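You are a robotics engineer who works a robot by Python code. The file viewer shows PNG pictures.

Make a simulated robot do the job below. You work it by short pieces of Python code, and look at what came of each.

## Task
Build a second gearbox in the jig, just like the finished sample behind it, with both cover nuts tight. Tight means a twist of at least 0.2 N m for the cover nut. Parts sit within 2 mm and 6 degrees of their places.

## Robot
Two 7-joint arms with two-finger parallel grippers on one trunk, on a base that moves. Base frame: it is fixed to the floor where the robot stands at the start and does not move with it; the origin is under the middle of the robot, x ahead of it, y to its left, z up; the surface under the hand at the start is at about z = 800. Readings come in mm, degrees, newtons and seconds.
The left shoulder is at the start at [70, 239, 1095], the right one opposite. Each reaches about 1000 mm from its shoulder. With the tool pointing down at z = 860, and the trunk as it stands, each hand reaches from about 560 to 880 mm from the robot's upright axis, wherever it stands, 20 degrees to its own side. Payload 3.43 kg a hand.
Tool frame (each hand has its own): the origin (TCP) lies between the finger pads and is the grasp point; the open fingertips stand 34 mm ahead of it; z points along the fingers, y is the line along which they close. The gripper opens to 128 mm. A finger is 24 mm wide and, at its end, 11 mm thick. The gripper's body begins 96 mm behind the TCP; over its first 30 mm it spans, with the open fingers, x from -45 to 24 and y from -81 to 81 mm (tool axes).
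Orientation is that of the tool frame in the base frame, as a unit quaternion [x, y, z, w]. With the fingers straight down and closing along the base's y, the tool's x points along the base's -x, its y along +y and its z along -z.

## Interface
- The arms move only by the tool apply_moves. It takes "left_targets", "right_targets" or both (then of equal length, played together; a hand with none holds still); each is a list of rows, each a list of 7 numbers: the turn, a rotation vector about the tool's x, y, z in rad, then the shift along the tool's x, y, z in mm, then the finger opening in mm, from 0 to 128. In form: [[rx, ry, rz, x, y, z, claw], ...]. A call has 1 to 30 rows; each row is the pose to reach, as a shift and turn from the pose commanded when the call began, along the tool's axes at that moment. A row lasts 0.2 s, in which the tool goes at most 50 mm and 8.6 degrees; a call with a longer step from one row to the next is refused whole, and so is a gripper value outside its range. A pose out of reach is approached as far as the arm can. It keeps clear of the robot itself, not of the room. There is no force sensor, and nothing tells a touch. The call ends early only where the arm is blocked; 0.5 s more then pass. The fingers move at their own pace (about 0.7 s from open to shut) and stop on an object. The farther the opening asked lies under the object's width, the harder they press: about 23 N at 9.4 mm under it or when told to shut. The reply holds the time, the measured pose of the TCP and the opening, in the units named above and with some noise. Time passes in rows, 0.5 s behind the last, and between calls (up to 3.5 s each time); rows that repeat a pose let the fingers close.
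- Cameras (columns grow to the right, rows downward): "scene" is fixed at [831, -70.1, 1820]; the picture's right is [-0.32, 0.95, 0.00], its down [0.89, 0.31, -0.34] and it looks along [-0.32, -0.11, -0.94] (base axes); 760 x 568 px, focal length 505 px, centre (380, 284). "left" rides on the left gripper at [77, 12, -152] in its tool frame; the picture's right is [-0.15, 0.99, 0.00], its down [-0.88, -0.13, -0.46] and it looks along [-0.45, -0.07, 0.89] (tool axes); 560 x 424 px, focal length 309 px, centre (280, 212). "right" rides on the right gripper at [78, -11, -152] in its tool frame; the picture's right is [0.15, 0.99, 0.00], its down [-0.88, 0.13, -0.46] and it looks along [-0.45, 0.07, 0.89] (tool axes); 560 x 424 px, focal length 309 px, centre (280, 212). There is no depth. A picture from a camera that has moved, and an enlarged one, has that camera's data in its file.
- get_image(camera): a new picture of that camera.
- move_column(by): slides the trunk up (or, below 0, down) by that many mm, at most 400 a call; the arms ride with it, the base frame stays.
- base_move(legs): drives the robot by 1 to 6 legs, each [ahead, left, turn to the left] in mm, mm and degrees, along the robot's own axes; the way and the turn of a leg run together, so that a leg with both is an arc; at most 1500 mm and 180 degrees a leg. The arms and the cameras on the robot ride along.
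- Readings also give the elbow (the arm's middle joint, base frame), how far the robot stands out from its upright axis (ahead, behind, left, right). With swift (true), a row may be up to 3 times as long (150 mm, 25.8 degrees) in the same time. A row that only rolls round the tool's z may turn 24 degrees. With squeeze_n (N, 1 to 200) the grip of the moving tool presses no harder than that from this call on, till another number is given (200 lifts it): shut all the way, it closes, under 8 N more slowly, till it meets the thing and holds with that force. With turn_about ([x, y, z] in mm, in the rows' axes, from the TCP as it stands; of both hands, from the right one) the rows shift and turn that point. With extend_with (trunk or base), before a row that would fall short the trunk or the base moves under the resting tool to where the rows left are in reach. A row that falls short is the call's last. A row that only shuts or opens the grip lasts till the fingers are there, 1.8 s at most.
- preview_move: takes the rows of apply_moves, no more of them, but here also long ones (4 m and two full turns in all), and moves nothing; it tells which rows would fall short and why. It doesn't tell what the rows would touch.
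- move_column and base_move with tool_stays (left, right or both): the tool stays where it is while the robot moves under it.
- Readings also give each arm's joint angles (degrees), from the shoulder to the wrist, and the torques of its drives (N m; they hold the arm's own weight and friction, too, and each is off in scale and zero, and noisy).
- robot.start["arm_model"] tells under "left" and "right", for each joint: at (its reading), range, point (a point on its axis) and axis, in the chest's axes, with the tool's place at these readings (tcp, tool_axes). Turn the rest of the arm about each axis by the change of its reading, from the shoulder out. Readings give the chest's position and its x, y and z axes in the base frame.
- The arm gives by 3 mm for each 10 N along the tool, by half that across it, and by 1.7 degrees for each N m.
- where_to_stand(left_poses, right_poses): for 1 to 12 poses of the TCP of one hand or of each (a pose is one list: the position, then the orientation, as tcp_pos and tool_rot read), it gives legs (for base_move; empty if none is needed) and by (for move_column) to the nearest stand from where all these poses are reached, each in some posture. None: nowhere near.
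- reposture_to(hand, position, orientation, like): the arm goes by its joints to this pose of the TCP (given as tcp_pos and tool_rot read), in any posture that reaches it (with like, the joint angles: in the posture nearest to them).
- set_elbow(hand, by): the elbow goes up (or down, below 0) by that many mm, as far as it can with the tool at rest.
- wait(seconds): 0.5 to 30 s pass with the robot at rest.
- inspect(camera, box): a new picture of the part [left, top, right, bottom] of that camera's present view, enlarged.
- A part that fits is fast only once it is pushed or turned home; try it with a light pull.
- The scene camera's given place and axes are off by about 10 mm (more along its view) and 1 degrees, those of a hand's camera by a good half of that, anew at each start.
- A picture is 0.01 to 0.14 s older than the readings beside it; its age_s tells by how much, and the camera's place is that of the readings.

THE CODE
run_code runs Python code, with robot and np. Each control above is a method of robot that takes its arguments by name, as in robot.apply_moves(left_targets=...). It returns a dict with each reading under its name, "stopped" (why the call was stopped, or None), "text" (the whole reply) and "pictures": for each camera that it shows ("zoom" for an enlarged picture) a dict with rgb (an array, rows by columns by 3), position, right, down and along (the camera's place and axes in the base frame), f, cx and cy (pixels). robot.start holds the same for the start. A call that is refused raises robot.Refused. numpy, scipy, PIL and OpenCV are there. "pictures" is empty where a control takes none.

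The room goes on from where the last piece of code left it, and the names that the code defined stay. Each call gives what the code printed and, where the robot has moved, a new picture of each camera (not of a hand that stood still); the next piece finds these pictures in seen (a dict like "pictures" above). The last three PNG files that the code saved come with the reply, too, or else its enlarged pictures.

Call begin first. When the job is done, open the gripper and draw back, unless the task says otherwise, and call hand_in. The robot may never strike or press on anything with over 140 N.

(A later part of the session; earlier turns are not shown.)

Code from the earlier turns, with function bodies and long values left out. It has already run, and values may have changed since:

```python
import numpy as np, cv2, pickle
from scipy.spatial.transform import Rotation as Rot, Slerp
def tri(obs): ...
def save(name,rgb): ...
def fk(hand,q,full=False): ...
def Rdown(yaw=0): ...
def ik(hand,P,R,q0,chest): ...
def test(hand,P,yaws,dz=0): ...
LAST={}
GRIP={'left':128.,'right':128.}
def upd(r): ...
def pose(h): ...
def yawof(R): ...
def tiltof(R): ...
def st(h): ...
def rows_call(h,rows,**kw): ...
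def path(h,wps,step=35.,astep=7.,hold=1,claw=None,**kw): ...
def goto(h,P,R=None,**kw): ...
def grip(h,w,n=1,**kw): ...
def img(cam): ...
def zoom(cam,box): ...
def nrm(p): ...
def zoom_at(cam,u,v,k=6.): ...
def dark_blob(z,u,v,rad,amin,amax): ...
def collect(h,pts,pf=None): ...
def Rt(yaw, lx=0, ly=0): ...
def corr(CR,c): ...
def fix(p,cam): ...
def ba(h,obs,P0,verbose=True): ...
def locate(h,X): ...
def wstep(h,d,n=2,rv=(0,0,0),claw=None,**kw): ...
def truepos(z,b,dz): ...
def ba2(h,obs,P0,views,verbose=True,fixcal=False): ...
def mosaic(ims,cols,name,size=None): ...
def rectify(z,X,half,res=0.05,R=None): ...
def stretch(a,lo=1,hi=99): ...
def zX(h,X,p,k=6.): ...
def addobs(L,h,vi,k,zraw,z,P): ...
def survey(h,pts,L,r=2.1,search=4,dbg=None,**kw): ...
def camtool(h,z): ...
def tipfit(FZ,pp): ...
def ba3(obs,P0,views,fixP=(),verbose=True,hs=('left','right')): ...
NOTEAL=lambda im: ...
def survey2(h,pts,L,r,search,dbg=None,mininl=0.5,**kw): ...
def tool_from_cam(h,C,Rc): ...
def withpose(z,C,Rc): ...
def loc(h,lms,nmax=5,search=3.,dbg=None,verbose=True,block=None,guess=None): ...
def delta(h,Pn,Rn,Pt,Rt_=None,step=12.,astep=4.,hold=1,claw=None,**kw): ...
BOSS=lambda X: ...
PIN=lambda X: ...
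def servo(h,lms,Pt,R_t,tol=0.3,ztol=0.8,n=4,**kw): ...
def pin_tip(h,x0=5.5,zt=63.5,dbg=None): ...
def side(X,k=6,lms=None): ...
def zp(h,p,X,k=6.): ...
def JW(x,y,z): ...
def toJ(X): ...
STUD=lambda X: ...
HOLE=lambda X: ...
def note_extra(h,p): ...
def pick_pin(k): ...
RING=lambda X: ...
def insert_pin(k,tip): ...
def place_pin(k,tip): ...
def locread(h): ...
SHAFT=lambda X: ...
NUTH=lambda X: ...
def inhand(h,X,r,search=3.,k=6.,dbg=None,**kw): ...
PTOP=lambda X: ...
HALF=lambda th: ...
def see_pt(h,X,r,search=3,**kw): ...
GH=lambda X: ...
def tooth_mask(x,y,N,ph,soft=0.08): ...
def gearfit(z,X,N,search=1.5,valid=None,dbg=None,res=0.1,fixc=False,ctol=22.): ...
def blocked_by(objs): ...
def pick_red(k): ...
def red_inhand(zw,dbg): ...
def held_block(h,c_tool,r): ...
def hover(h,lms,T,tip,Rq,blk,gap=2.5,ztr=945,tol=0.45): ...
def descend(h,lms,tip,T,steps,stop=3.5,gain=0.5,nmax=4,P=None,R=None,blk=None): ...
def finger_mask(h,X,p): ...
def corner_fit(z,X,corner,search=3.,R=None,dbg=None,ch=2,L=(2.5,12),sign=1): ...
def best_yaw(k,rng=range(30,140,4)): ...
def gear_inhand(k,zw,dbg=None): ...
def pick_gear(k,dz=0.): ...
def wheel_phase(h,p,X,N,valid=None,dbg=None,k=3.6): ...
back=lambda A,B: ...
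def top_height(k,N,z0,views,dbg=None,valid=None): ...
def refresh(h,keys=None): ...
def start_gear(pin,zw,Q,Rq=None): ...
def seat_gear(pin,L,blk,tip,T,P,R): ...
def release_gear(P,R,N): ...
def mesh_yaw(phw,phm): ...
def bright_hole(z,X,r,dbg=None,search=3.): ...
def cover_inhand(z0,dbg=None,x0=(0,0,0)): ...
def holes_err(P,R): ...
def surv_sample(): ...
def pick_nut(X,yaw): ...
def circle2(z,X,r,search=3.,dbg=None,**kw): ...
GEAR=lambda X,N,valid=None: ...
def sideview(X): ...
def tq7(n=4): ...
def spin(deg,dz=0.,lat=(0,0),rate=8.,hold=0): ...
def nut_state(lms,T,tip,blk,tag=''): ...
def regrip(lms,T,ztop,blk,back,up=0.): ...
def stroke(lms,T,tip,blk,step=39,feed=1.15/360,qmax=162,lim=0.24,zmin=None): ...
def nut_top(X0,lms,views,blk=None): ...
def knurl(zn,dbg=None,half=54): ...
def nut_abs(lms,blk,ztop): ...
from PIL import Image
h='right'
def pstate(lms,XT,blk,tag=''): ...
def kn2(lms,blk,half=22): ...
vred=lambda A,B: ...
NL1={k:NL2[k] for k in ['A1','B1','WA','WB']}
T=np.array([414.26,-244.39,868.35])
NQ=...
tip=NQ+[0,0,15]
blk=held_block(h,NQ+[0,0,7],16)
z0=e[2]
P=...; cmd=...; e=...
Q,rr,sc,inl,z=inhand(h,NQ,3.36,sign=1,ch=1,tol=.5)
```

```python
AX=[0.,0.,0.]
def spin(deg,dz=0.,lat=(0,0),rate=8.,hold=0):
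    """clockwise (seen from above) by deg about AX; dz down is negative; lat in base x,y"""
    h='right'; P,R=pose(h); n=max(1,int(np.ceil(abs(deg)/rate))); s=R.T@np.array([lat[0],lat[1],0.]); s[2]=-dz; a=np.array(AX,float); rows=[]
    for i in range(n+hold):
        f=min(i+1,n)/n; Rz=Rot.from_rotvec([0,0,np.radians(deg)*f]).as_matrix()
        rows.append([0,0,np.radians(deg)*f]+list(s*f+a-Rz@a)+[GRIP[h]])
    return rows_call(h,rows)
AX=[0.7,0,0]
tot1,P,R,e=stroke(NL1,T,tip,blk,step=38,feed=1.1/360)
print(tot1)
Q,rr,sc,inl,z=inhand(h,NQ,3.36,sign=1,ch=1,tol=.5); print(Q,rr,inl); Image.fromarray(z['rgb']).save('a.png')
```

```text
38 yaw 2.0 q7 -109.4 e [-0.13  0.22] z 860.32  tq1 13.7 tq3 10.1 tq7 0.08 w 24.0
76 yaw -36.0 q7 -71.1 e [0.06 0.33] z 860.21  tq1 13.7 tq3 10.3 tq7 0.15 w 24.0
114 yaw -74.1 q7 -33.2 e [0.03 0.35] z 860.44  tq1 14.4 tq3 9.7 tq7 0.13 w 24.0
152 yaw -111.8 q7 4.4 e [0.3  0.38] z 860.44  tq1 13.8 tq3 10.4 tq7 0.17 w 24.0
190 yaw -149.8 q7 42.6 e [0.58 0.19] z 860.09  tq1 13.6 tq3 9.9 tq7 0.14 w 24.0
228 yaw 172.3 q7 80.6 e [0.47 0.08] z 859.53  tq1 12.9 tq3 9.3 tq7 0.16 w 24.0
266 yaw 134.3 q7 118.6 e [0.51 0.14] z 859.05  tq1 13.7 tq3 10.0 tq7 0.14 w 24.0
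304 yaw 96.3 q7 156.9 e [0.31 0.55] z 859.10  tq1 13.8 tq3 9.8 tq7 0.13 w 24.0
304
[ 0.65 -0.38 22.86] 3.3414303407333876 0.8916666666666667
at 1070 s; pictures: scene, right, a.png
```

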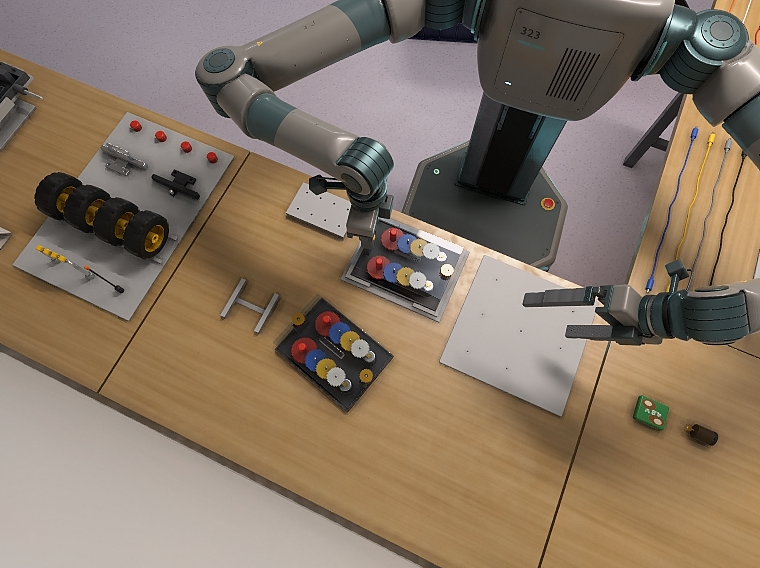

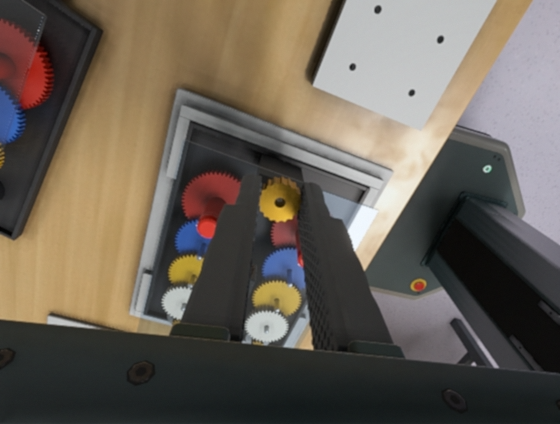

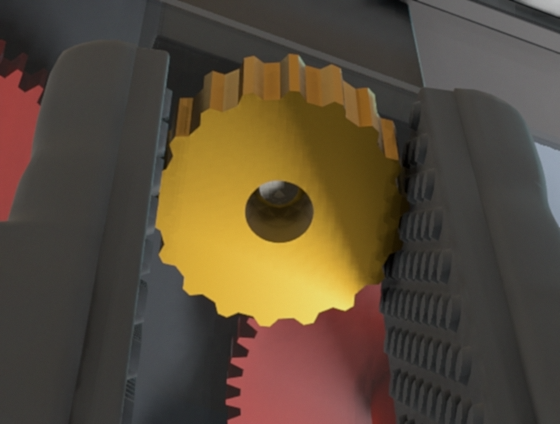

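```python
AX=[0,0,0]
tip=regrip(NL1,T,874.7,blk,312,up=1.0); print(tip)
spin(0,-1.3,hold=1); P,R,p,e,ok=nut_state(NL1,T,tip,blk,'pre')
tot2,P,R,e=stroke(NL1,T,tip,blk,step=39,feed=1.1/360)
print(tot2)
Q,rr,sc,inl,z=inhand(h,tip-[0,0,15],3.36,sign=1,ch=1,tol=.5); print(Q,rr,inl); Image.fromarray(z['rgb']).save('a.png')
```

```text
before grip: err [0.28 0.23 0.06] nut in tool [ 0.34 -0.23 23.26] 3.36 1.00 lean [-0.09 -0.02]
[ 0.  -0.3 38.4]
pre yaw 48.0 q7 -155.1 e [0.27 0.23] z 859.66  tq1 13.4 tq3 10.0 tq7 0.06 w 23.6
39 yaw 9.4 q7 -116.6 e [0.53 0.32] z 859.00  tq1 12.8 tq3 9.2 tq7 0.12 w 23.6
78 yaw -29.7 q7 -77.1 e [ 0.62 -0.04] z 858.71  tq1 12.8 tq3 8.9 tq7 0.12 w 23.6
117 yaw -68.6 q7 -38.6 e [ 0.1  -0.07] z 858.82  tq1 13.2 tq3 9.7 tq7 0.14 w 23.6
156 yaw -107.7 q7 0.7 e [ 0.13 -0.18] z 858.88  tq1 14.3 tq3 11.5 tq7 0.12 w 23.6
195 yaw -146.5 q7 39.5 e [ 0.16 -0.11] z 858.55  tq1 13.3 tq3 9.7 tq7 0.12 w 23.6
234 yaw 174.4 q7 78.6 e [0.03 0.21] z 857.98  tq1 14.3 tq3 11.1 tq7 0.13 w 23.6
273 yaw 135.2 q7 117.9 e [0.07 0.6 ] z 857.70  tq1 14.5 tq3 10.3 tq7 0.13 w 23.6
312 yaw 96.2 q7 157.0 e [0.23 1.12] z 857.50  tq1 14.2 tq3 9.3 tq7 0.09 w 23.6
312
[ 0.12 -0.33 23.4 ] 3.3546543420727395 0.8416666666666667
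at 1088 s; pictures: scene, a.png
```

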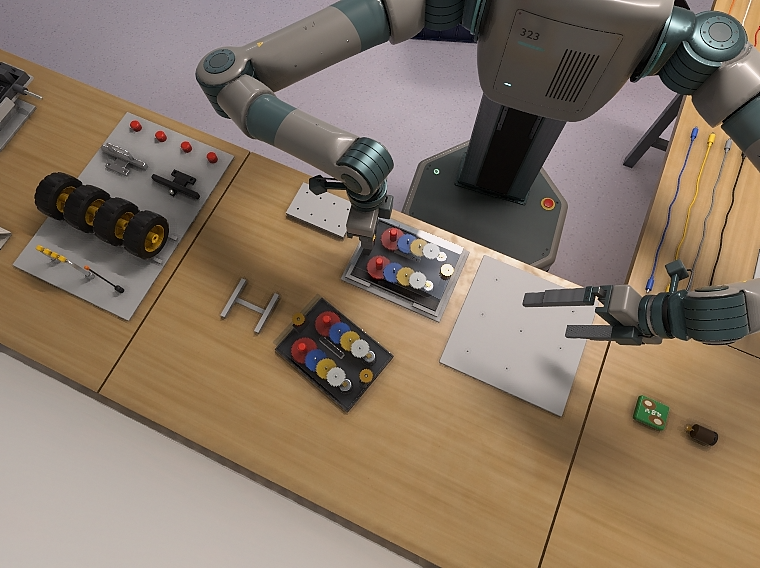

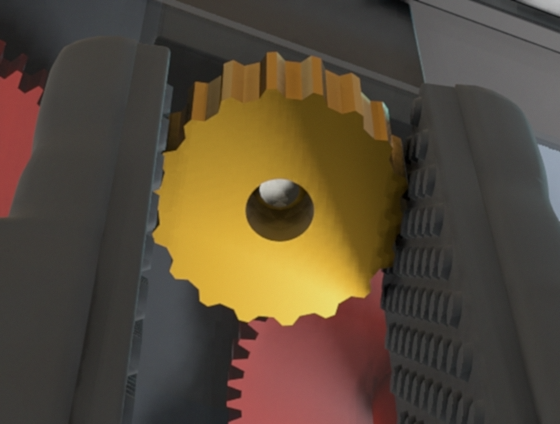

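```python
spin(0,0.8); grip(h,37,1)
r=nut_top(np.array([T[0],T[1],873.6]),NL1,[110,70,70,62],blk); print(r); st(h)
```

```text
loc right P [ 414.49 -243.14  898.82] yaw -153.98 lean [-0.08  0.31] d [-0.78  1.    2.81] maxres 0.02 A1,pB,RB!,B1,WA!,RA!,-B1
[-1.    0.25  0.  ] 3.3962377130239143 0.825
  loc right P [ 413.92 -243.3   897.11] yaw -84.11 lean [0.08 0.58] d [-1.84 -0.91  1.19] maxres 0.16 A1,pA,RB,RA,B1,-RA
[-0.35 -0.17  0.  ] 3.3491213550525485 0.7166666666666667
  loc right P [ 414.21 -243.32  896.44] yaw -13.93 lean [0.11 0.36] d [-0.    0.1   0.27] maxres 0.15 A1,pB,pA,WB,B1
[0.09 0.08 0.  ] 3.3560829024364702 1.0
  loc right P [ 413.66 -243.95  896.74] yaw 48.24 lean [-0.05  0.12] d [-0.12  0.42  0.24] maxres 0.01 B1,pA,pB,RB!,-pB
[ 0.17 -0.02  0.  ] 3.366627568035485 1.0
nut top [ 413.91 -244.29  874.31] [-0.35  0.1   0.71] [0.5  0.1  0.09 0.53]
[ 413.91 -244.29  874.31]
right P [ 413.7 -243.4  895.8] yaw 48.4 lean [0.1  0.05] w 37.0 q [79.4, 50.5, -73.1, 124.8, -90.9, 100.7, -155.4] stop None
at 1096 s; pictures: scene, right, 4965_zoom.png, 4966_zoom.png, 4967_zoom.png
```

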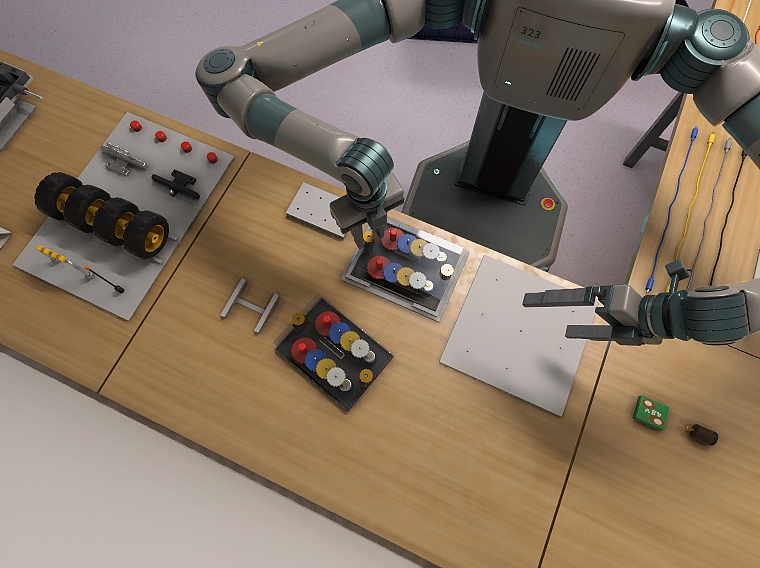

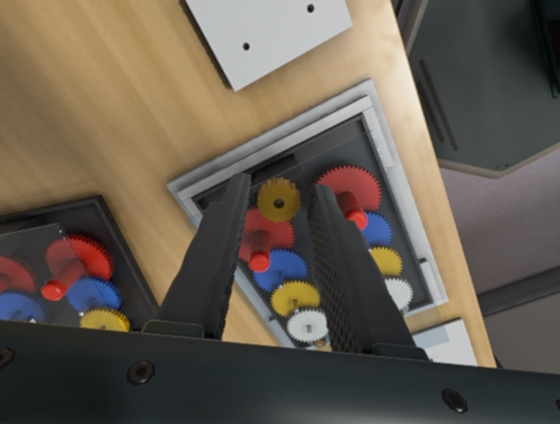

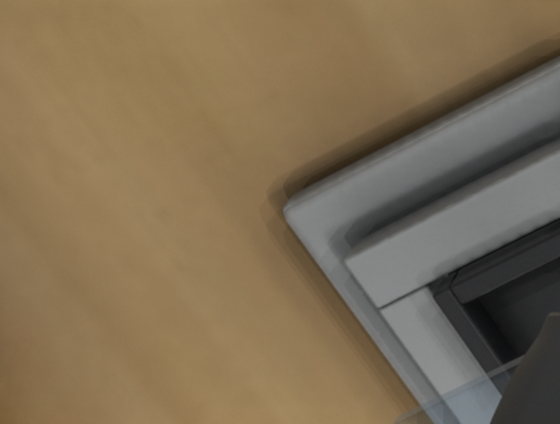

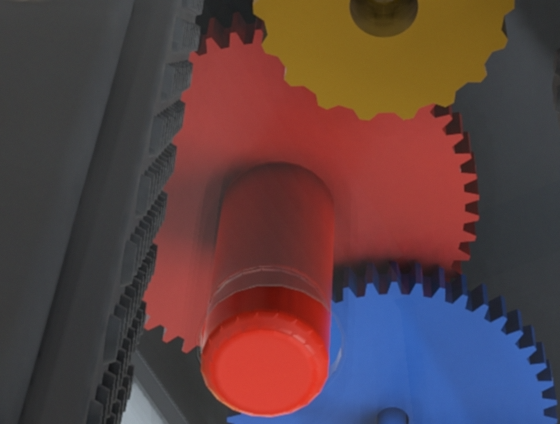

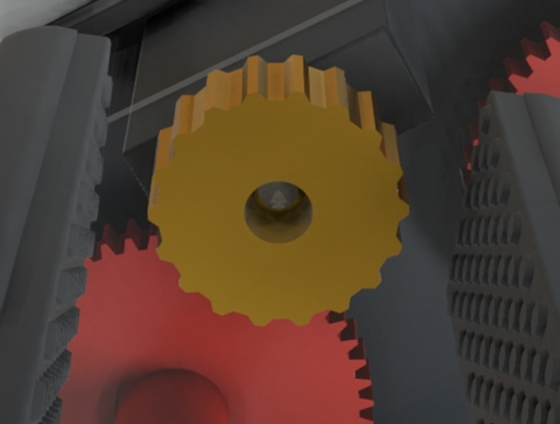

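```python
tip=regrip(NL1,T,874.2,blk,0.5); print(tip)
spin(0,-1.1,hold=1); P,R,p,e,ok=nut_state(NL1,T,tip,blk,'pre')
tot3,P,R,e=stroke(NL1,T,tip,blk,step=39,feed=1.05/360)
print(tot3)
Q,rr,sc,inl,z=inhand(h,tip-[0,0,15],3.36,sign=1,ch=1,tol=.5); print(Q,rr,inl)
tip=regrip(NL1,T,873.35,blk,tot3,up=0.8); print(tip)
Q,rr,sc,inl,z=inhand(h,tip-[0,0,15],3.36,sign=1,ch=1,tol=.5); print(Q,rr,inl); Image.fromarray(z['rgb']).save('a.png')
```

```text
before grip: err [ 0.16 -0.81 -0.06] nut in tool [-0.21  0.29 23.14] 3.35 1.00 lean [-0.12  0.13]
[ 0.   -0.3  38.57]
pre yaw 48.8 q7 -156.1 e [ 0.14 -0.82] z 858.84  tq1 14.3 tq3 10.1 tq7 0.08 w 24.0
39 yaw 10.0 q7 -117.3 e [ 0.17 -0.3 ] z 858.53  tq1 13.2 tq3 9.5 tq7 0.11 w 24.0
78 yaw -29.3 q7 -77.9 e [0.17 0.21] z 858.48  tq1 13.7 tq3 10.1 tq7 0.13 w 24.0
117 yaw -68.2 q7 -38.9 e [0.07 0.65] z 858.95  tq1 14.3 tq3 9.2 tq7 0.14 w 24.0
156 yaw -107.6 q7 0.3 e [0.31 0.76] z 859.51  tq1 12.8 tq3 8.4 tq7 0.12 w 24.0
195 yaw -146.6 q7 39.2 e [0.82 0.18] z 858.43  tq1 14.0 tq3 9.0 tq7 0.10 w 24.0
234 yaw 174.6 q7 78.1 e [ 0.83 -0.33] z 858.06  tq1 13.0 tq3 9.2 tq7 0.15 w 24.0
273 yaw 135.7 q7 116.9 e [ 0.52 -0.4 ] z 857.65  tq1 14.4 tq3 10.7 tq7 0.17 w 24.0
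312 yaw 96.7 q7 156.0 e [ 0.22 -0.29] z 857.86  tq1 14.2 tq3 9.8 tq7 0.12 w 24.0
312
[-0.45 -0.36 23.57] 3.3414422779759847 0.8083333333333333
before grip: err [ 0.47  0.32 -0.41] nut in tool [ 1.02 -0.54 22.79] 3.35 1.00 lean [0.06 0.32]
[ 0.   -0.3  38.25]
[ 0.52 -0.33 23.25] 3.354181146458458 1.0
at 1119 s; pictures: scene, right, a.png
```

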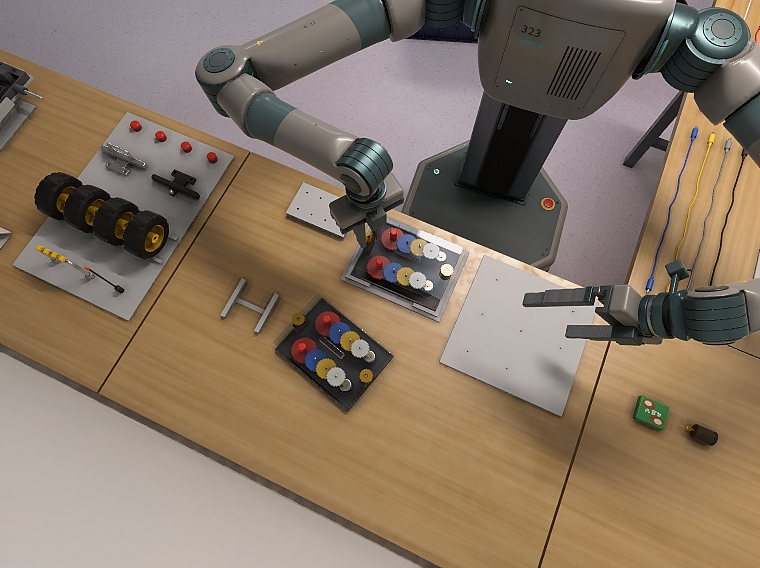

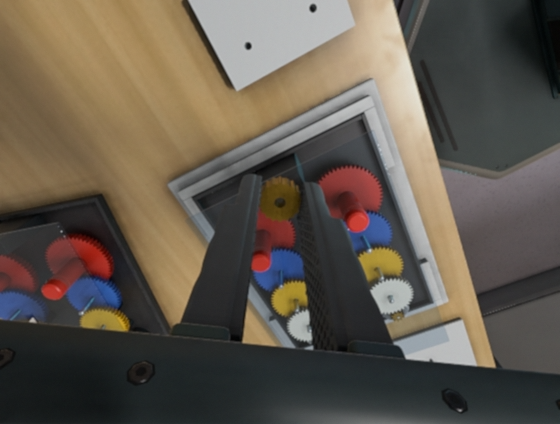

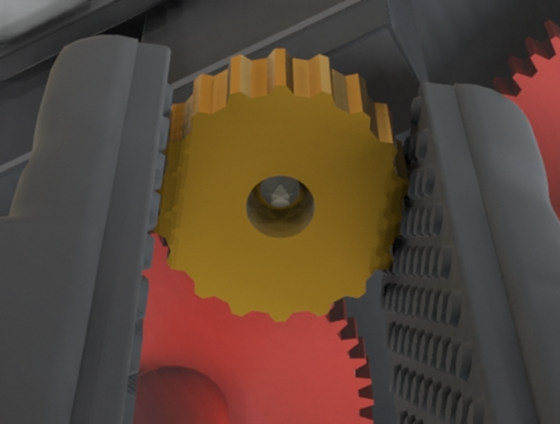

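```python
AX=[0.5,0,0]; tip[0]=0.5
spin(0,-1.1,hold=1); P,R,p,e,ok=nut_state(NL1,T,tip,blk,'pre')
tot4,P,R,e=stroke(NL1,T,tip,blk,step=39,feed=1.05/360)
print(tot4)
Q,rr,sc,inl,z=inhand(h,tip-[0,0,15],3.36,sign=1,ch=1,tol=.5); print(Q,rr,inl)
AX=[0,0,0]
tip=regrip(NL1,T,872.5,blk,tot4,up=0.8); print(tip)
Q,rr,sc,inl,z=inhand(h,tip-[0,0,15],3.36,sign=1,ch=1,tol=.5); print(Q,rr,inl); Image.fromarray(z['rgb']).save('a.png')
```

```text
pre yaw 48.8 q7 -156.0 e [-0.01  0.02] z 858.22  tq1 14.3 tq3 10.5 tq7 0.01 w 23.8
39 yaw 9.6 q7 -116.7 e [0.   0.03] z 858.22  tq1 13.4 tq3 9.6 tq7 0.14 w 23.7
78 yaw -29.6 q7 -77.8 e [-0.05  0.1 ] z 857.74  tq1 14.0 tq3 9.6 tq7 0.10 w 23.7
117 yaw -68.5 q7 -39.1 e [0.02 0.31] z 857.88  tq1 13.7 tq3 9.8 tq7 0.13 w 23.8
156 yaw -107.4 q7 0.0 e [0.1  0.29] z 858.02  tq1 13.6 tq3 9.8 tq7 0.12 w 23.7
195 yaw -146.5 q7 39.2 e [0.15 0.15] z 858.00  tq1 14.1 tq3 9.2 tq7 0.15 w 23.7
234 yaw 174.4 q7 78.3 e [ 0.07 -0.27] z 856.95  tq1 13.6 tq3 9.5 tq7 0.12 w 23.7
273 yaw 135.3 q7 117.4 e [-0.01  0.02] z 856.84  tq1 13.8 tq3 9.1 tq7 0.10 w 23.7
312 yaw 96.8 q7 155.7 e [0.13 0.21] z 857.01  tq1 14.3 tq3 9.5 tq7 0.16 w 23.7
312
[ 0.51 -0.35 23.25] 3.342643520864065 0.8416666666666667
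before grip: err [0.41 0.02 0.11] nut in tool [ 0.64 -0.23 23.31] 3.35 1.00 lean [ 0.2  -0.05]
[ 0.   -0.3  38.42]
[ 0.85 -0.36 23.42] 3.354762481330325 1.0
at 1138 s; pictures: scene, a.png
```

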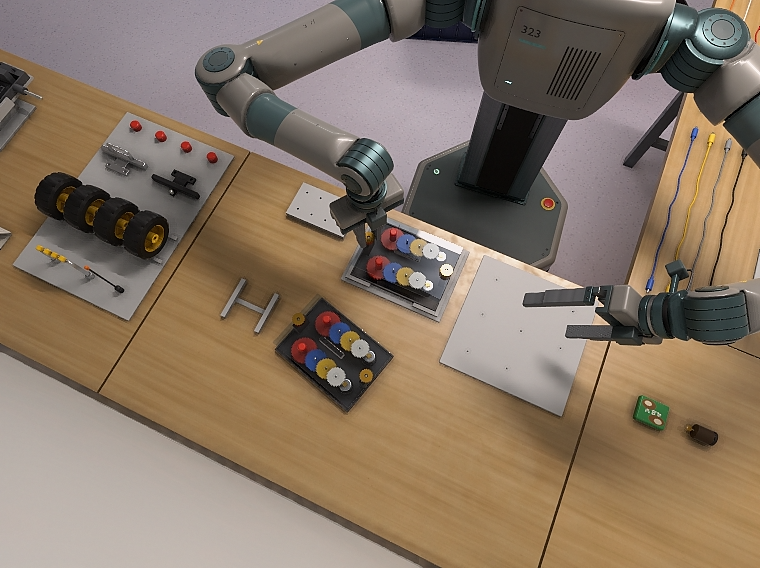

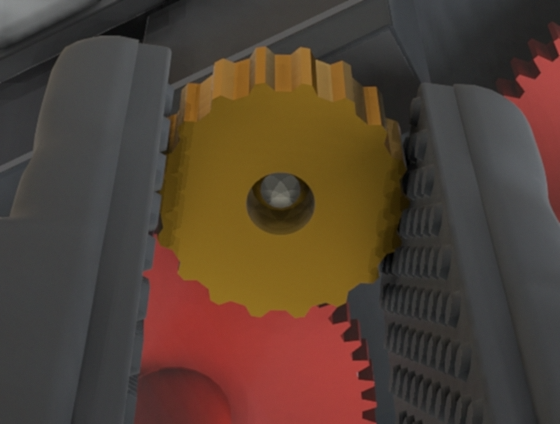

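```python
AX=[0.8,0,0]; tip[0]=0.8
spin(0,-1.1,hold=1); P,R,p,e,ok=nut_state(NL1,T,tip,blk,'pre'); k0=knurl(23.4)[0]; print('knurl',k0)
tot5=0
while LAST['right_joint angles'][6]+26<160:
    spin(26,-26/360,rate=5); tot5+=26; P,R,p,e,ok=nut_state(NL1,T,tip,blk,str(tot5)); k,amp,Q=knurl(23.4); sl=(k-k0+10)%20-10; print('    slip %.1f amp %.2f'%(sl,amp),Q[:2])
    if amp>0.15 and sl<-6 or LAST['right_joint torques'][6]>0.3: break
dbg=[]; knurl(23.4,dbg); Image.fromarray(dbg[0]).save('a.png')
```

```text
pre yaw 48.9 q7 -155.9 e [ 0.28 -0.43] z 857.48  tq1 14.2 tq3 10.5 tq7 0.13 w 23.9
knurl 3.0917799192835584
26 yaw 22.5 q7 -129.7 e [ 0.41 -0.41] z 856.93  tq1 13.8 tq3 10.1 tq7 0.15 w 23.9
    slip -0.2 amp 0.24 [ 0.86 -0.36]
52 yaw -3.1 q7 -104.1 e [ 0.25 -0.44] z 856.93  tq1 13.4 tq3 9.3 tq7 0.15 w 23.9
    slip -0.2 amp 0.25 [ 0.86 -0.36]
78 yaw -29.4 q7 -77.9 e [-0.25  0.1 ] z 857.11  tq1 13.8 tq3 10.3 tq7 0.17 w 23.9
    slip -0.3 amp 0.22 [ 0.83 -0.35]
104 yaw -55.5 q7 -51.7 e [0.11 0.05] z 857.19  tq1 13.0 tq3 8.4 tq7 0.10 w 23.9
    slip -0.4 amp 0.21 [ 0.83 -0.33]
130 yaw -81.2 q7 -26.1 e [0.12 0.21] z 857.75  tq1 13.8 tq3 10.2 tq7 0.13 w 23.9
    slip -0.5 amp 0.24 [ 0.92 -0.35]
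156 yaw -107.5 q7 0.1 e [0.24 0.21] z 857.45  tq1 13.7 tq3 10.2 tq7 0.14 w 23.9
    slip -1.1 amp 0.25 [ 1.19 -0.46]
182 yaw -133.3 q7 25.9 e [0.2  0.21] z 857.38  tq1 13.1 tq3 9.1 tq7 0.19 w 23.9
    slip -0.8 amp 0.26 [ 1.07 -0.35]
208 yaw -159.4 q7 52.0 e [-0.36 -0.13] z 857.10  tq1 13.4 tq3 9.9 tq7 0.21 w 23.7
    slip -4.1 amp 0.22 [ 1.55 -0.34]
234 yaw 175.0 q7 77.9 e [-0.37 -0.43] z 855.99  tq1 14.1 tq3 10.4 tq7 0.26 w 23.7
    slip -9.0 amp 0.25 [ 1.27 -0.32]
at 1154 s; pictures: scene, right, a.png
```

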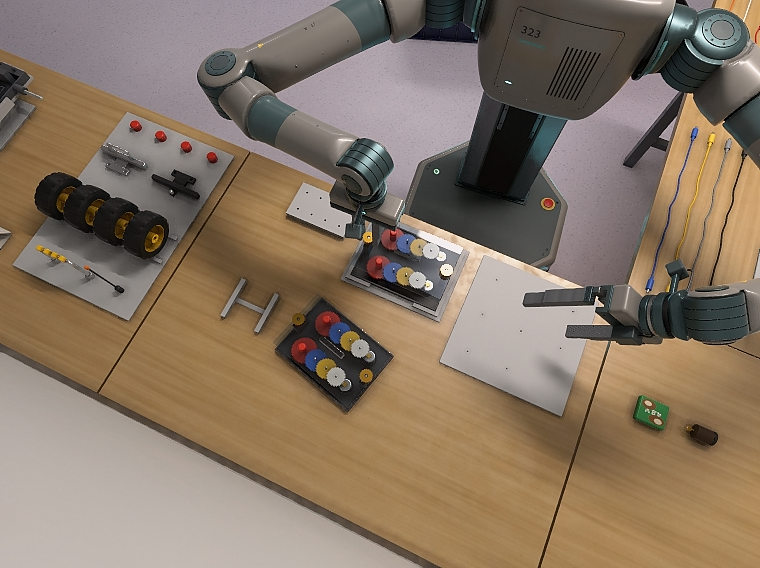

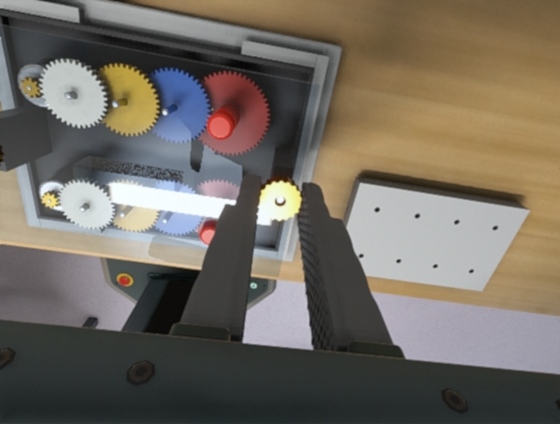

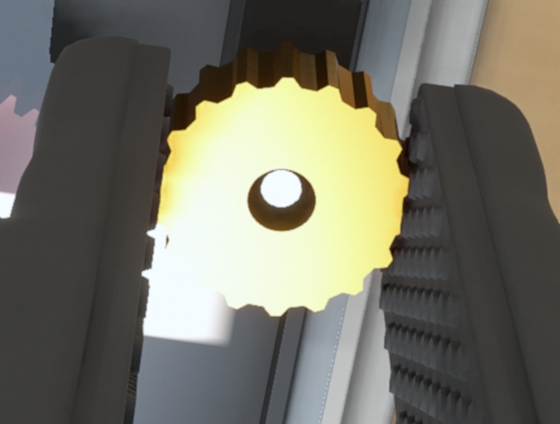

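```python
AX=[0,0,0]
spin(0,0.8); grip(h,37,1)
XT=nut_top(np.array([T[0],T[1],871.4]),NL1,[70,50,50,50],blk); print(XT); st(h)
tip=regrip(NL1,T,871.35,blk,0.5); print(tip)
k,amp,Q=knurl(tip[2]-15); print(Q); AX=[Q[0],0,0]; tip[0]=Q[0]
spin(0,-0.9,hold=1)
print('abs',[float(x) for x in nut_abs(NL1,blk,871.35)])
for k in range(8):
    spin(12,0,rate=1.0); a=[LAST['right_joint torques'][6]]
    print(k,a,LAST['right_joint angles'][6],LAST['right_gripper_width'],'abs',[float(x) for x in nut_abs(NL1,blk,871.35)])
nut_state(NL1,T,tip,blk);
```

```text
loc right P [ 412.72 -244.57  895.15] yaw -115.39 lean [ 0.43 -0.01] d [-0.86  0.73 -0.26] maxres 0.27 A1,pB,pA,RB,RA,-RA
[0.1  0.25 0.  ] 3.077344945567264 0.4666666666666667
  loc right P [ 413.38 -244.31  894.51] yaw -65.36 lean [ 0.29 -0.15] d [-0.44  1.39 -1.29] maxres 0.13 A1,pA,WB,RB,RA!,B1,-A1
[ 0.26 -0.03  0.  ] 3.368943896761896 1.0
  loc right P [ 413.07 -244.47  894.46] yaw -15.26 lean [ 0.15 -0.13] d [0.29 1.6  0.18] maxres 0.29 A1,pB,pA,WB,B1
[ 0.13 -0.14  0.  ] 3.3664422043584326 1.0
  loc right P [ 412.85 -245.16  894.41] yaw 34.83 lean [-0.03  0.1 ] d [ 0.11 -0.21 -0.27] maxres 0.13 A1,pB,pA,RB!,B1,WA,-WA
[ 0.36 -0.39  0.  ] 3.366377547533293 1.0
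nut top [ 414.56 -244.53  871.  ] [ 0.3  -0.14 -0.4 ] [0.32 0.07 0.03 0.23]
[ 414.56 -244.53  871.  ]
right P [ 412.6 -245.2  895. ] yaw 34.6 lean [ 0.03 -0.11] w 37.1 q [80.1, 50.7, -73.6, 125.1, -90.5, 100.7, -141.5] stop None
before grip: err [ 0.28  0.09 -0.7 ] nut in tool [ 0.2  -0.69 22.5 ] 3.37 1.00 lean [-0.09  0.01]
[ 0.   -0.3  37.48]
[ 0.1  -0.32 22.48]
abs [0.46, 0.25, 35.3]
0 [0.25] -130.2 23.8 abs [13.8, 0.22, 23.6]
1 [0.29] -118.1 23.8 abs [6.67, 0.26, 11.4]
2 [0.26] -106.4 23.8 abs [1.05, 0.24, -0.2]
3 [0.27] -94.5 23.9 abs [0.03, 0.25, -12.6]
4 [0.24] -82.8 23.8 abs [18.72, 0.23, -24.2]
5 [0.3] -70.8 23.8 abs [12.24, 0.21, -36.1]
6 [0.24] -58.4 23.9 abs [7.21, 0.23, -48.6]
7 [0.27] -46.5 24.2 abs [5.13, 0.23, -60.4]
 yaw -60.4 q7 -46.5 e [-0.19  0.63] z 855.79  tq1 13.9 tq3 10.1 tq7 0.27 w 24.2
at 1185 s; pictures: scene, right, 5416_zoom.png, 5417_zoom.png, 5418_zoom.png
```

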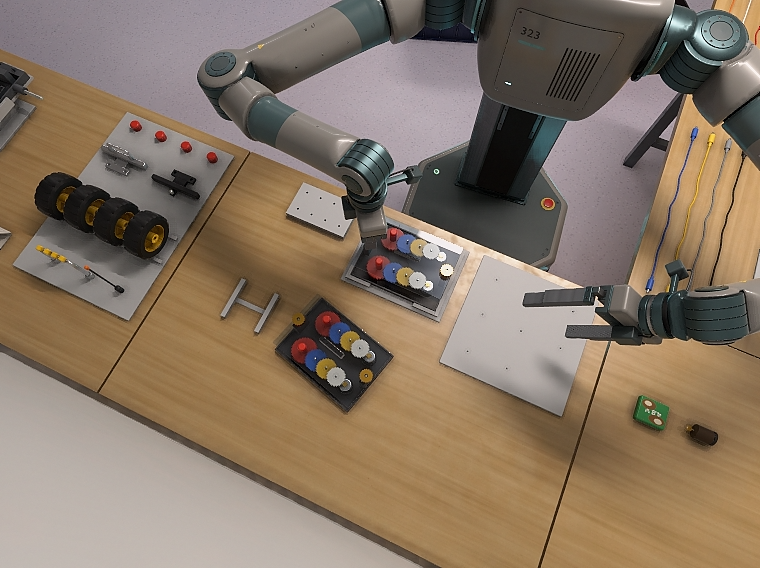

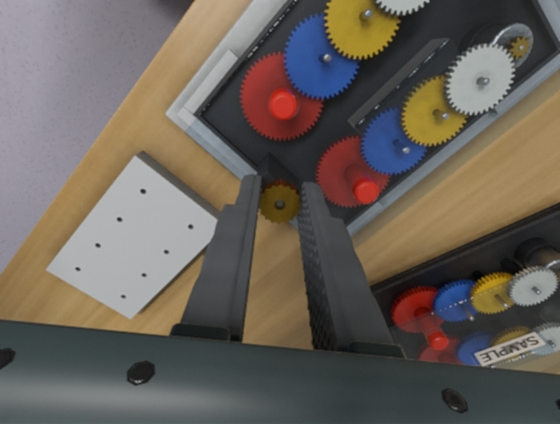

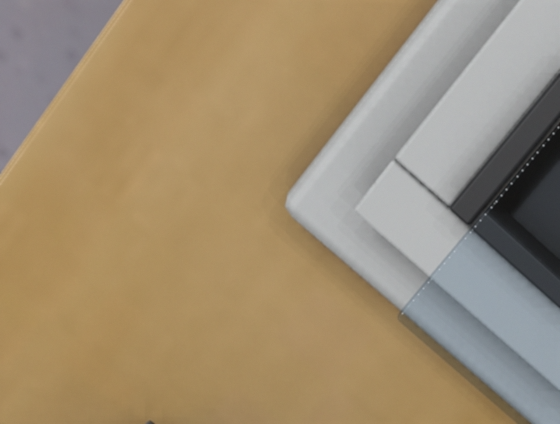

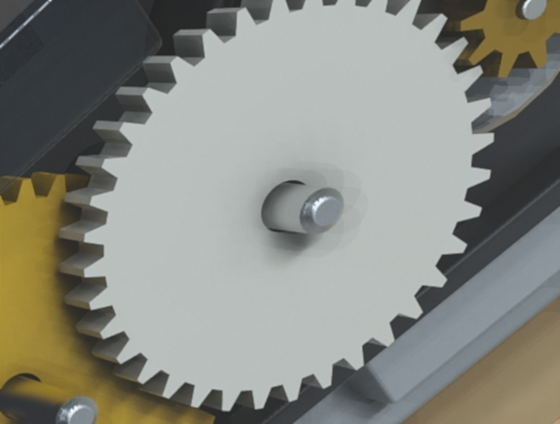

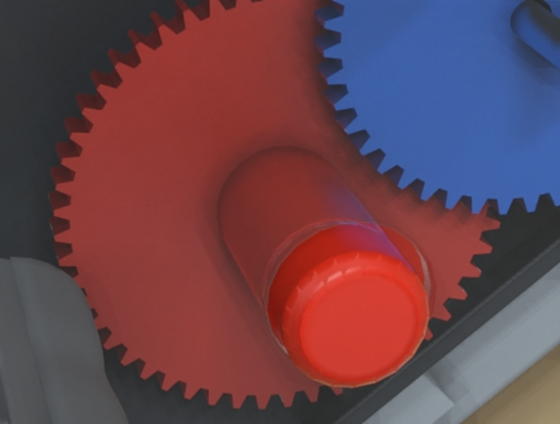

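```python
AX=[0,0,0]; XT=np.array([414.35,-244.45,871.25])
spin(0,0.8); grip(h,37,1); spin(-90,rate=20,hold=1)
P,R,p=loc(h,NL1,nmax=4,block=blk)
print('abs',nut_abs(NL1,blk,871.25))
delta(h,P,R,[XT[0],XT[1],871.25+34+3.0],Rt(yawof(R)),step=6)
grip(h,15,1)
for i in range(5):
    P,R,p=loc(h,NL1,nmax=4,block=blk); Q,rr,sc,inl,z=inhand(h,[0,-0.3,P[2]-XT[2]],3.36,sign=1,ch=1,tol=.5); e=P+R@np.array([0,-0.3,37.])-XT
    e[:2]=0.5*e[:2]-0.5*(R@np.r_[Q[:2]-[0,-0.3],0])[:2]; print(e,Q,tiltof(R))
    if np.linalg.norm(e[:2])<0.4 and abs(e[2])<0.9 or i==4: break
    delta(h,P,R,P-0.8*e)
print('zero',tq7(4),LAST['right_gripper_width'],LAST['right_joint torques'])
tot=0
for d in (3,3,3,3.5):
    spin(0,-d,hold=1); tot+=d; P,R,e=pstate(NL1,XT,blk,str(tot))
    if np.linalg.norm(e[:2])>1.6 or e[2]<-3: break
else:
    print(kn2(NL1,blk,20))
    for k in range(3):
        spin(8,0,rate=1.0); P,R,e=pstate(NL1,XT,blk); print(kn2(NL1,blk,20))
        if np.linalg.norm(e[:2])>1.6: break
dbg=[]; knurl(34,dbg); Image.fromarray(dbg[0]).save('b.png')
```

```text
loc right P [ 414.1  -242.69  893.05] yaw 29.55 lean [ 0.08 -0.33] d [-0.15  1.8  -0.31] maxres 0.24 A1,pB,pA,RB!,WA
abs (np.float64(5.02), np.float64(0.24), np.float64(29.5))
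  loc right P [ 414.45 -245.12  908.99] yaw 29.43 lean [ 0.07 -0.33] d [-0.13  1.64  0.49] maxres 0.25 A1,pB,pA,WA
[ 0.3  -1.38  0.74] [-0.53  1.26 37.74] [ 0.07 -0.33]
  loc right P [ 413.81 -243.93  908.09] yaw 29.40 lean [ 0.17 -0.29] d [ 0.27  1.24 -0.48] maxres 0.25 A1,pB,pA,RB!,WA
[-0.21 -0.13 -0.16] [-0.29 -0.08 36.84] [ 0.17 -0.29]
zero 0.0975 14.7 [15.17, 3.91, 11.03, 0.45, -0.09, 0.06, 0.08]
3 yaw 29.4 e [-0.28  0.04  0.06] lean [ 0.04 -0.35]  read z 905.5 tq [14.8, 4.09, 10.9, 0.75, -0.24, -0.05, 0.09] w 14.7
6 yaw 29.4 e [-0.3   0.   -0.54] lean [ 0.16 -0.28]  read z 905.0 tq [12.91, 4.42, 8.94, 0.58, -0.12, -0.05, 0.03] w 14.7
9 yaw 29.4 e [-0.29  0.   -0.55] lean [ 0.19 -0.25]  read z 906.4 tq [10.71, 3.87, 5.96, 0.27, -0.43, -0.33, 0.04] w 14.7
12.5 yaw 29.4 e [-0.29 -0.01 -0.59] lean [ 0.22 -0.22]  read z 906.4 tq [8.74, 3.35, 3.18, 0.28, -0.56, -0.62, 0.06] w 14.7
(4.42, 0.24, 29.44, array([-0.49, -0.03]))
 yaw 21.4 e [-0.69 -0.1  -0.66] lean [ 0.3  -0.28]  read z 906.4 tq [8.72, 1.98, 3.28, 0.58, -0.36, -1.38, 0.27] w 14.9
(1.39, 0.24, 21.45, array([-0.89,  0.03]))
 yaw 13.7 e [-0.85 -0.14 -0.62] lean [0.38 0.04]  read z 904.8 tq [9.16, 3.0, 3.99, -0.04, -1.45, -1.19, 0.34] w 14.8
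(-3.55, 0.23, 13.74, array([-0.9 , -0.14]))
 yaw 5.7 e [-0.93  0.16 -0.78] lean [ 0.36 -0.12]  read z 904.8 tq [8.79, 3.7, 3.68, 0.37, -0.81, -0.8, 0.37] w 14.8
(-8.66, 0.22, 5.72, array([-0.76, -0.27]))
at 1200 s; pictures: scene, right, b.png
```

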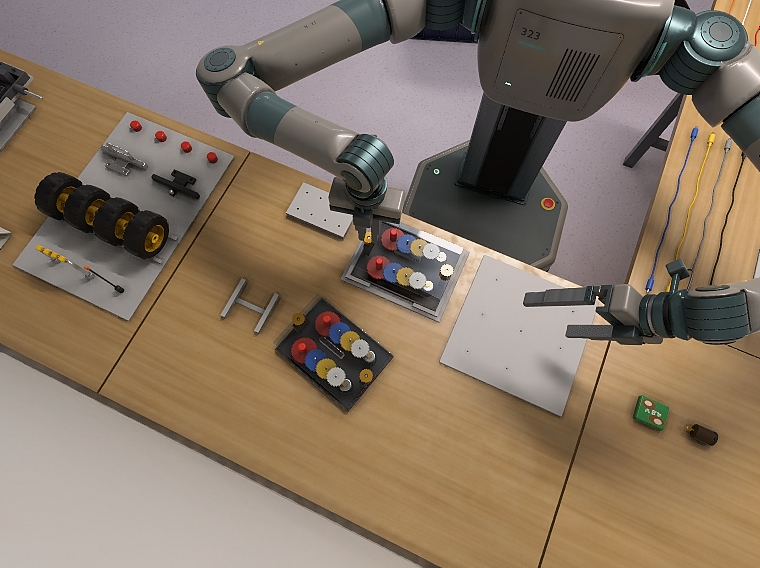

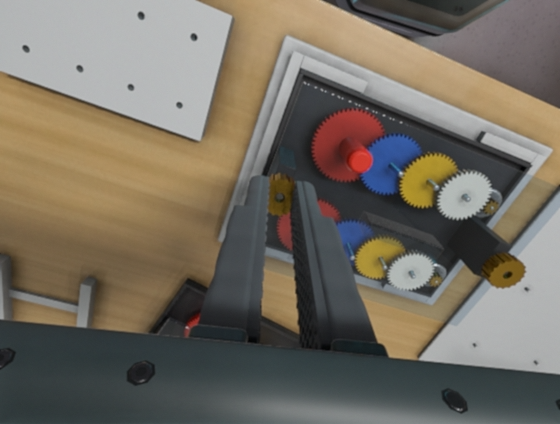

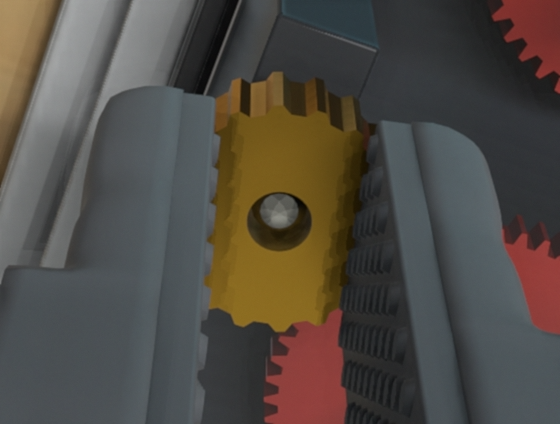

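```python
for d in (3,3):
    spin(0,-d,hold=1); P,R,e=pstate(NL1,XT,blk)
prev=kn2(NL1,blk,20); print(prev)
for k in range(6):
    spin(8,0,rate=1.0); P,R,e=pstate(NL1,XT,blk); c=kn2(NL1,blk,20); adv=((c[0]-prev[0])-(c[2]-prev[2])+5)%20-5; print(c,'nut turned %.1f'%adv); prev=c
    if np.linalg.norm(e[:2])>2.2 or LAST['right_joint torques'][6]>0.52: break
dbg=[]; knurl(34,dbg); Image.fromarray(dbg[0]).save('b.png')
```

```text
yaw 5.6 e [-0.96  0.14 -0.77] lean [ 0.49 -0.09]  read z 904.7 tq [6.89, 3.01, 0.69, 0.04, -0.66, -0.99, 0.23] w 14.8
 yaw 5.6 e [-0.92  0.14 -0.83] lean [ 0.48 -0.08]  read z 904.7 tq [5.27, 1.06, -2.03, -0.33, -1.52, -1.61, 0.28] w 14.8
(-8.73, 0.22, 5.64, array([-0.75, -0.27]))
 yaw -2.0 e [-0.8   0.19 -0.89] lean [0.61 0.11]  read z 904.7 tq [4.8, 2.5, -2.17, -0.03, -1.18, -1.18, 0.38] w 14.8
(-8.96, 0.22, -1.98, array([-0.67, -0.28])) nut turned 7.4
 yaw -10.0 e [-0.23  0.33 -0.93] lean [0.56 0.06]  read z 903.9 tq [5.5, 2.95, -1.28, -0.02, -0.81, -1.25, 0.32] w 14.9
(9.16, 0.22, -10.03, array([-0.28, -0.31])) nut turned 6.2
 yaw -18.2 e [ 0.6   0.11 -0.91] lean [0.65 0.05]  read z 905.6 tq [5.08, 3.32, -1.89, 0.89, 0.13, -0.81, 0.26] w 14.7
(4.34, 0.22, -18.16, array([ 0.59, -0.26])) nut turned 3.3
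 yaw -26.0 e [ 1.51 -0.38 -1.02] lean [ 0.24 -0.05]  read z 905.4 tq [4.32, 0.88, -2.7, 0.85, 0.57, -1.4, 0.42] w 15.2
(-0.52, 0.22, -26.01, array([ 1.56, -0.28])) nut turned 3.0
 yaw -34.2 e [ 1.89 -1.47 -0.79] lean [ 0.79 -0.31]  read z 905.0 tq [4.05, 0.13, -2.66, 1.76, 1.08, -2.14, 0.42] w 15.5
(-7.28, 0.2, -34.19, array([2.67, 0.03])) nut turned 1.4
at 1210 s; pictures: scene, right, b.png
```

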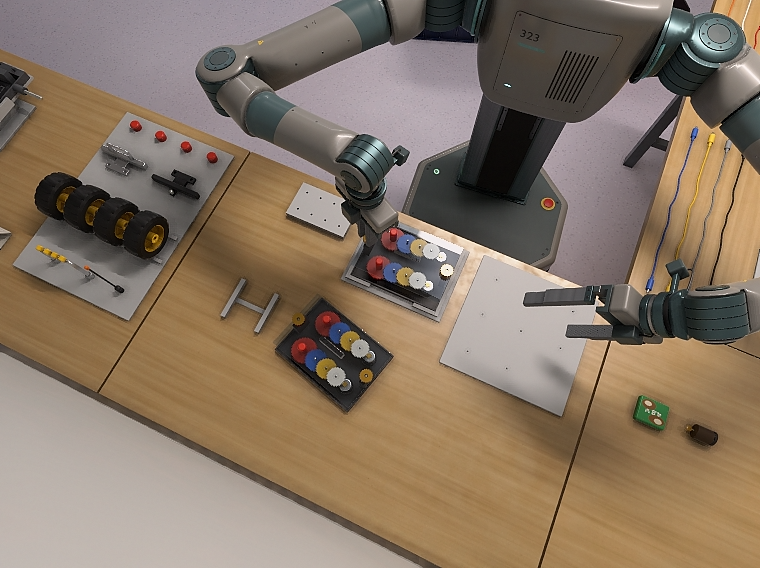

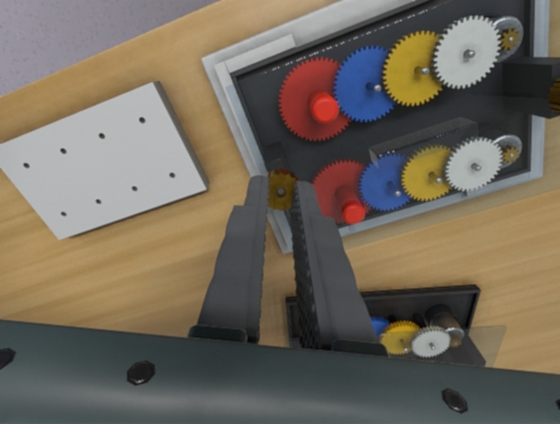

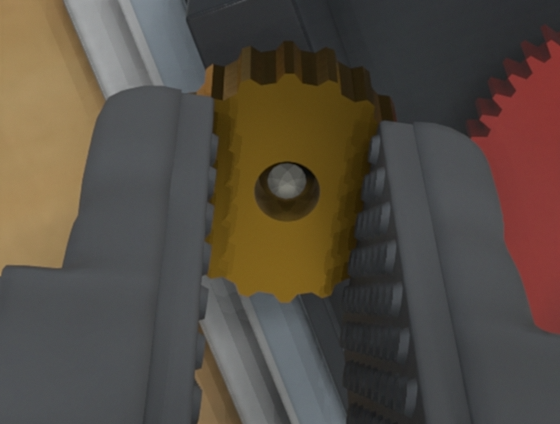

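```python
import io,contextlib
def unload(d=24):
    rows_call('right',[[0,0,0,0,0,-min(x,d),GRIP['right']] for x in list(np.arange(3,d+3,3))+[d]])
def centre_above(lms,XT,yaw):
    h='right'; spin(yawof(pose(h)[1])-yaw,rate=15,hold=1)
    for i in range(5):
        P,R,p=loc(h,lms,nmax=4,block=blk,verbose=False); Q,rr,sc,inl,z=inhand(h,[0,-0.3,P[2]-XT[2]],3.36,sign=1,ch=1,tol=.5); e=P+R@np.array([0,-0.3,37.])-XT
        if inl>0.7: e[:2]=0.3*e[:2]-0.7*(R@np.r_[Q[:2]-[0,-0.3],0])[:2]
        if (np.linalg.norm(e[:2])<0.4 and abs(e[2])<0.9) or i==4: break
        delta(h,P,R,P-0.8*e,Rt(yawof(R)) if np.linalg.norm(tiltof(R))>0.35 else None)
    print('centred',e,Q,tiltof(R)); return 3+e[2]
def press_cycle(lms,XT,yaw,depth=16,n=6):
    gap=centre_above(lms,XT,yaw)
    for d in (gap+1,5,5,depth-11):
        rows_call('right',[[0,0,0,0,0,d*f,GRIP['right']] for f in (.5,1,1)]); P,R,e=pstate(lms,XT,blk)
        if np.linalg.norm(e[:2])>1.6 or e[2]<-3: unload(); return
    prev=kn2(lms,blk,20); tot=0
    for k in range(n):
        spin(8,0,rate=1.0); P,R,e=pstate(lms,XT,blk); c=kn2(lms,blk,20); adv=((c[0]-prev[0])-(c[2]-prev[2])+5)%20-5; tot+=adv; print('   nut turned %.1f'%adv,c[3]); prev=c
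        if np.linalg.norm(c[3]-[0,-0.3])>2.0 or LAST['right_joint torques'][6]>0.52: break
    unload(depth+6); print('total',tot)
unload(); press_cycle(NL1,XT,20)
```

```text
centred [-0.01  0.23  0.62] [ 0.08 -0.47 37.62] [0.05 0.12]
 yaw 20.1 e [-0.77 -0.36 -0.5 ] lean [0.01 0.03]  read z 904.4 tq [14.29, 4.17, 10.5, 0.42, -0.23, 0.11, 0.08] w 15.1
 yaw 20.0 e [-0.79 -0.39 -0.56] lean [0.18 0.02]  read z 904.3 tq [9.84, 1.69, 4.96, 0.73, 0.14, -0.92, 0.08] w 15.1
 yaw 20.1 e [-0.76 -0.37 -0.58] lean [0.13 0.  ]  read z 904.2 tq [7.27, -0.36, 1.31, 0.13, -0.58, -1.63, 0.08] w 15.1
 yaw 20.1 e [-0.72 -0.36 -0.65] lean [0.18 0.04]  read z 904.2 tq [3.26, 0.96, -3.63, -0.09, -1.23, -2.04, 0.06] w 15.1
 yaw 12.7 e [-0.7  -0.22 -0.76] lean [0.48 0.09]  read z 904.2 tq [3.39, 0.64, -4.04, -0.43, -1.35, -1.75, 0.47] w 15.0
   nut turned 7.5 [-0.83 -0.  ]
 yaw 4.6 e [-0.87 -0.06 -0.88] lean [ 0.51 -0.09]  read z 904.2 tq [3.84, 0.97, -4.59, -0.15, -0.55, -1.28, 0.49] w 15.0
   nut turned 7.9 [-0.72 -0.02]
 yaw -3.2 e [-0.81 -0.07 -0.92] lean [0.54 0.04]  read z 904.2 tq [3.61, 2.37, -4.83, 0.33, -0.64, -1.53, 0.5] w 15.0
   nut turned 7.1 [-0.65 -0.01]
 yaw -11.3 e [-0.59 -0.05 -0.9 ] lean [0.41 0.11]  read z 904.2 tq [3.19, 2.21, -4.31, 0.35, -0.7, -1.08, 0.25] w 15.0
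   nut turned 4.2 [-0.4  0.1]
 yaw -19.4 e [ 0.25 -0.34 -0.87] lean [ 0.75 -0.09]  read z 903.9 tq [3.07, 1.52, -5.12, 0.86, 0.13, -1.01, 0.43] w 15.2
   nut turned 2.9 [0.55 0.2 ]
 yaw -27.5 e [ 1.3  -1.2  -0.92] lean [ 0.46 -0.13]  read z 904.1 tq [3.2, -0.22, -5.19, 1.24, 1.01, -2.03, 0.55] w 15.1
   nut turned 0.2 [1.85 0.44]
total 29.740000000000002
at 1232 s; pictures: scene, right, 5737_zoom.png, 5738_zoom.png, 5740_zoom.png
```

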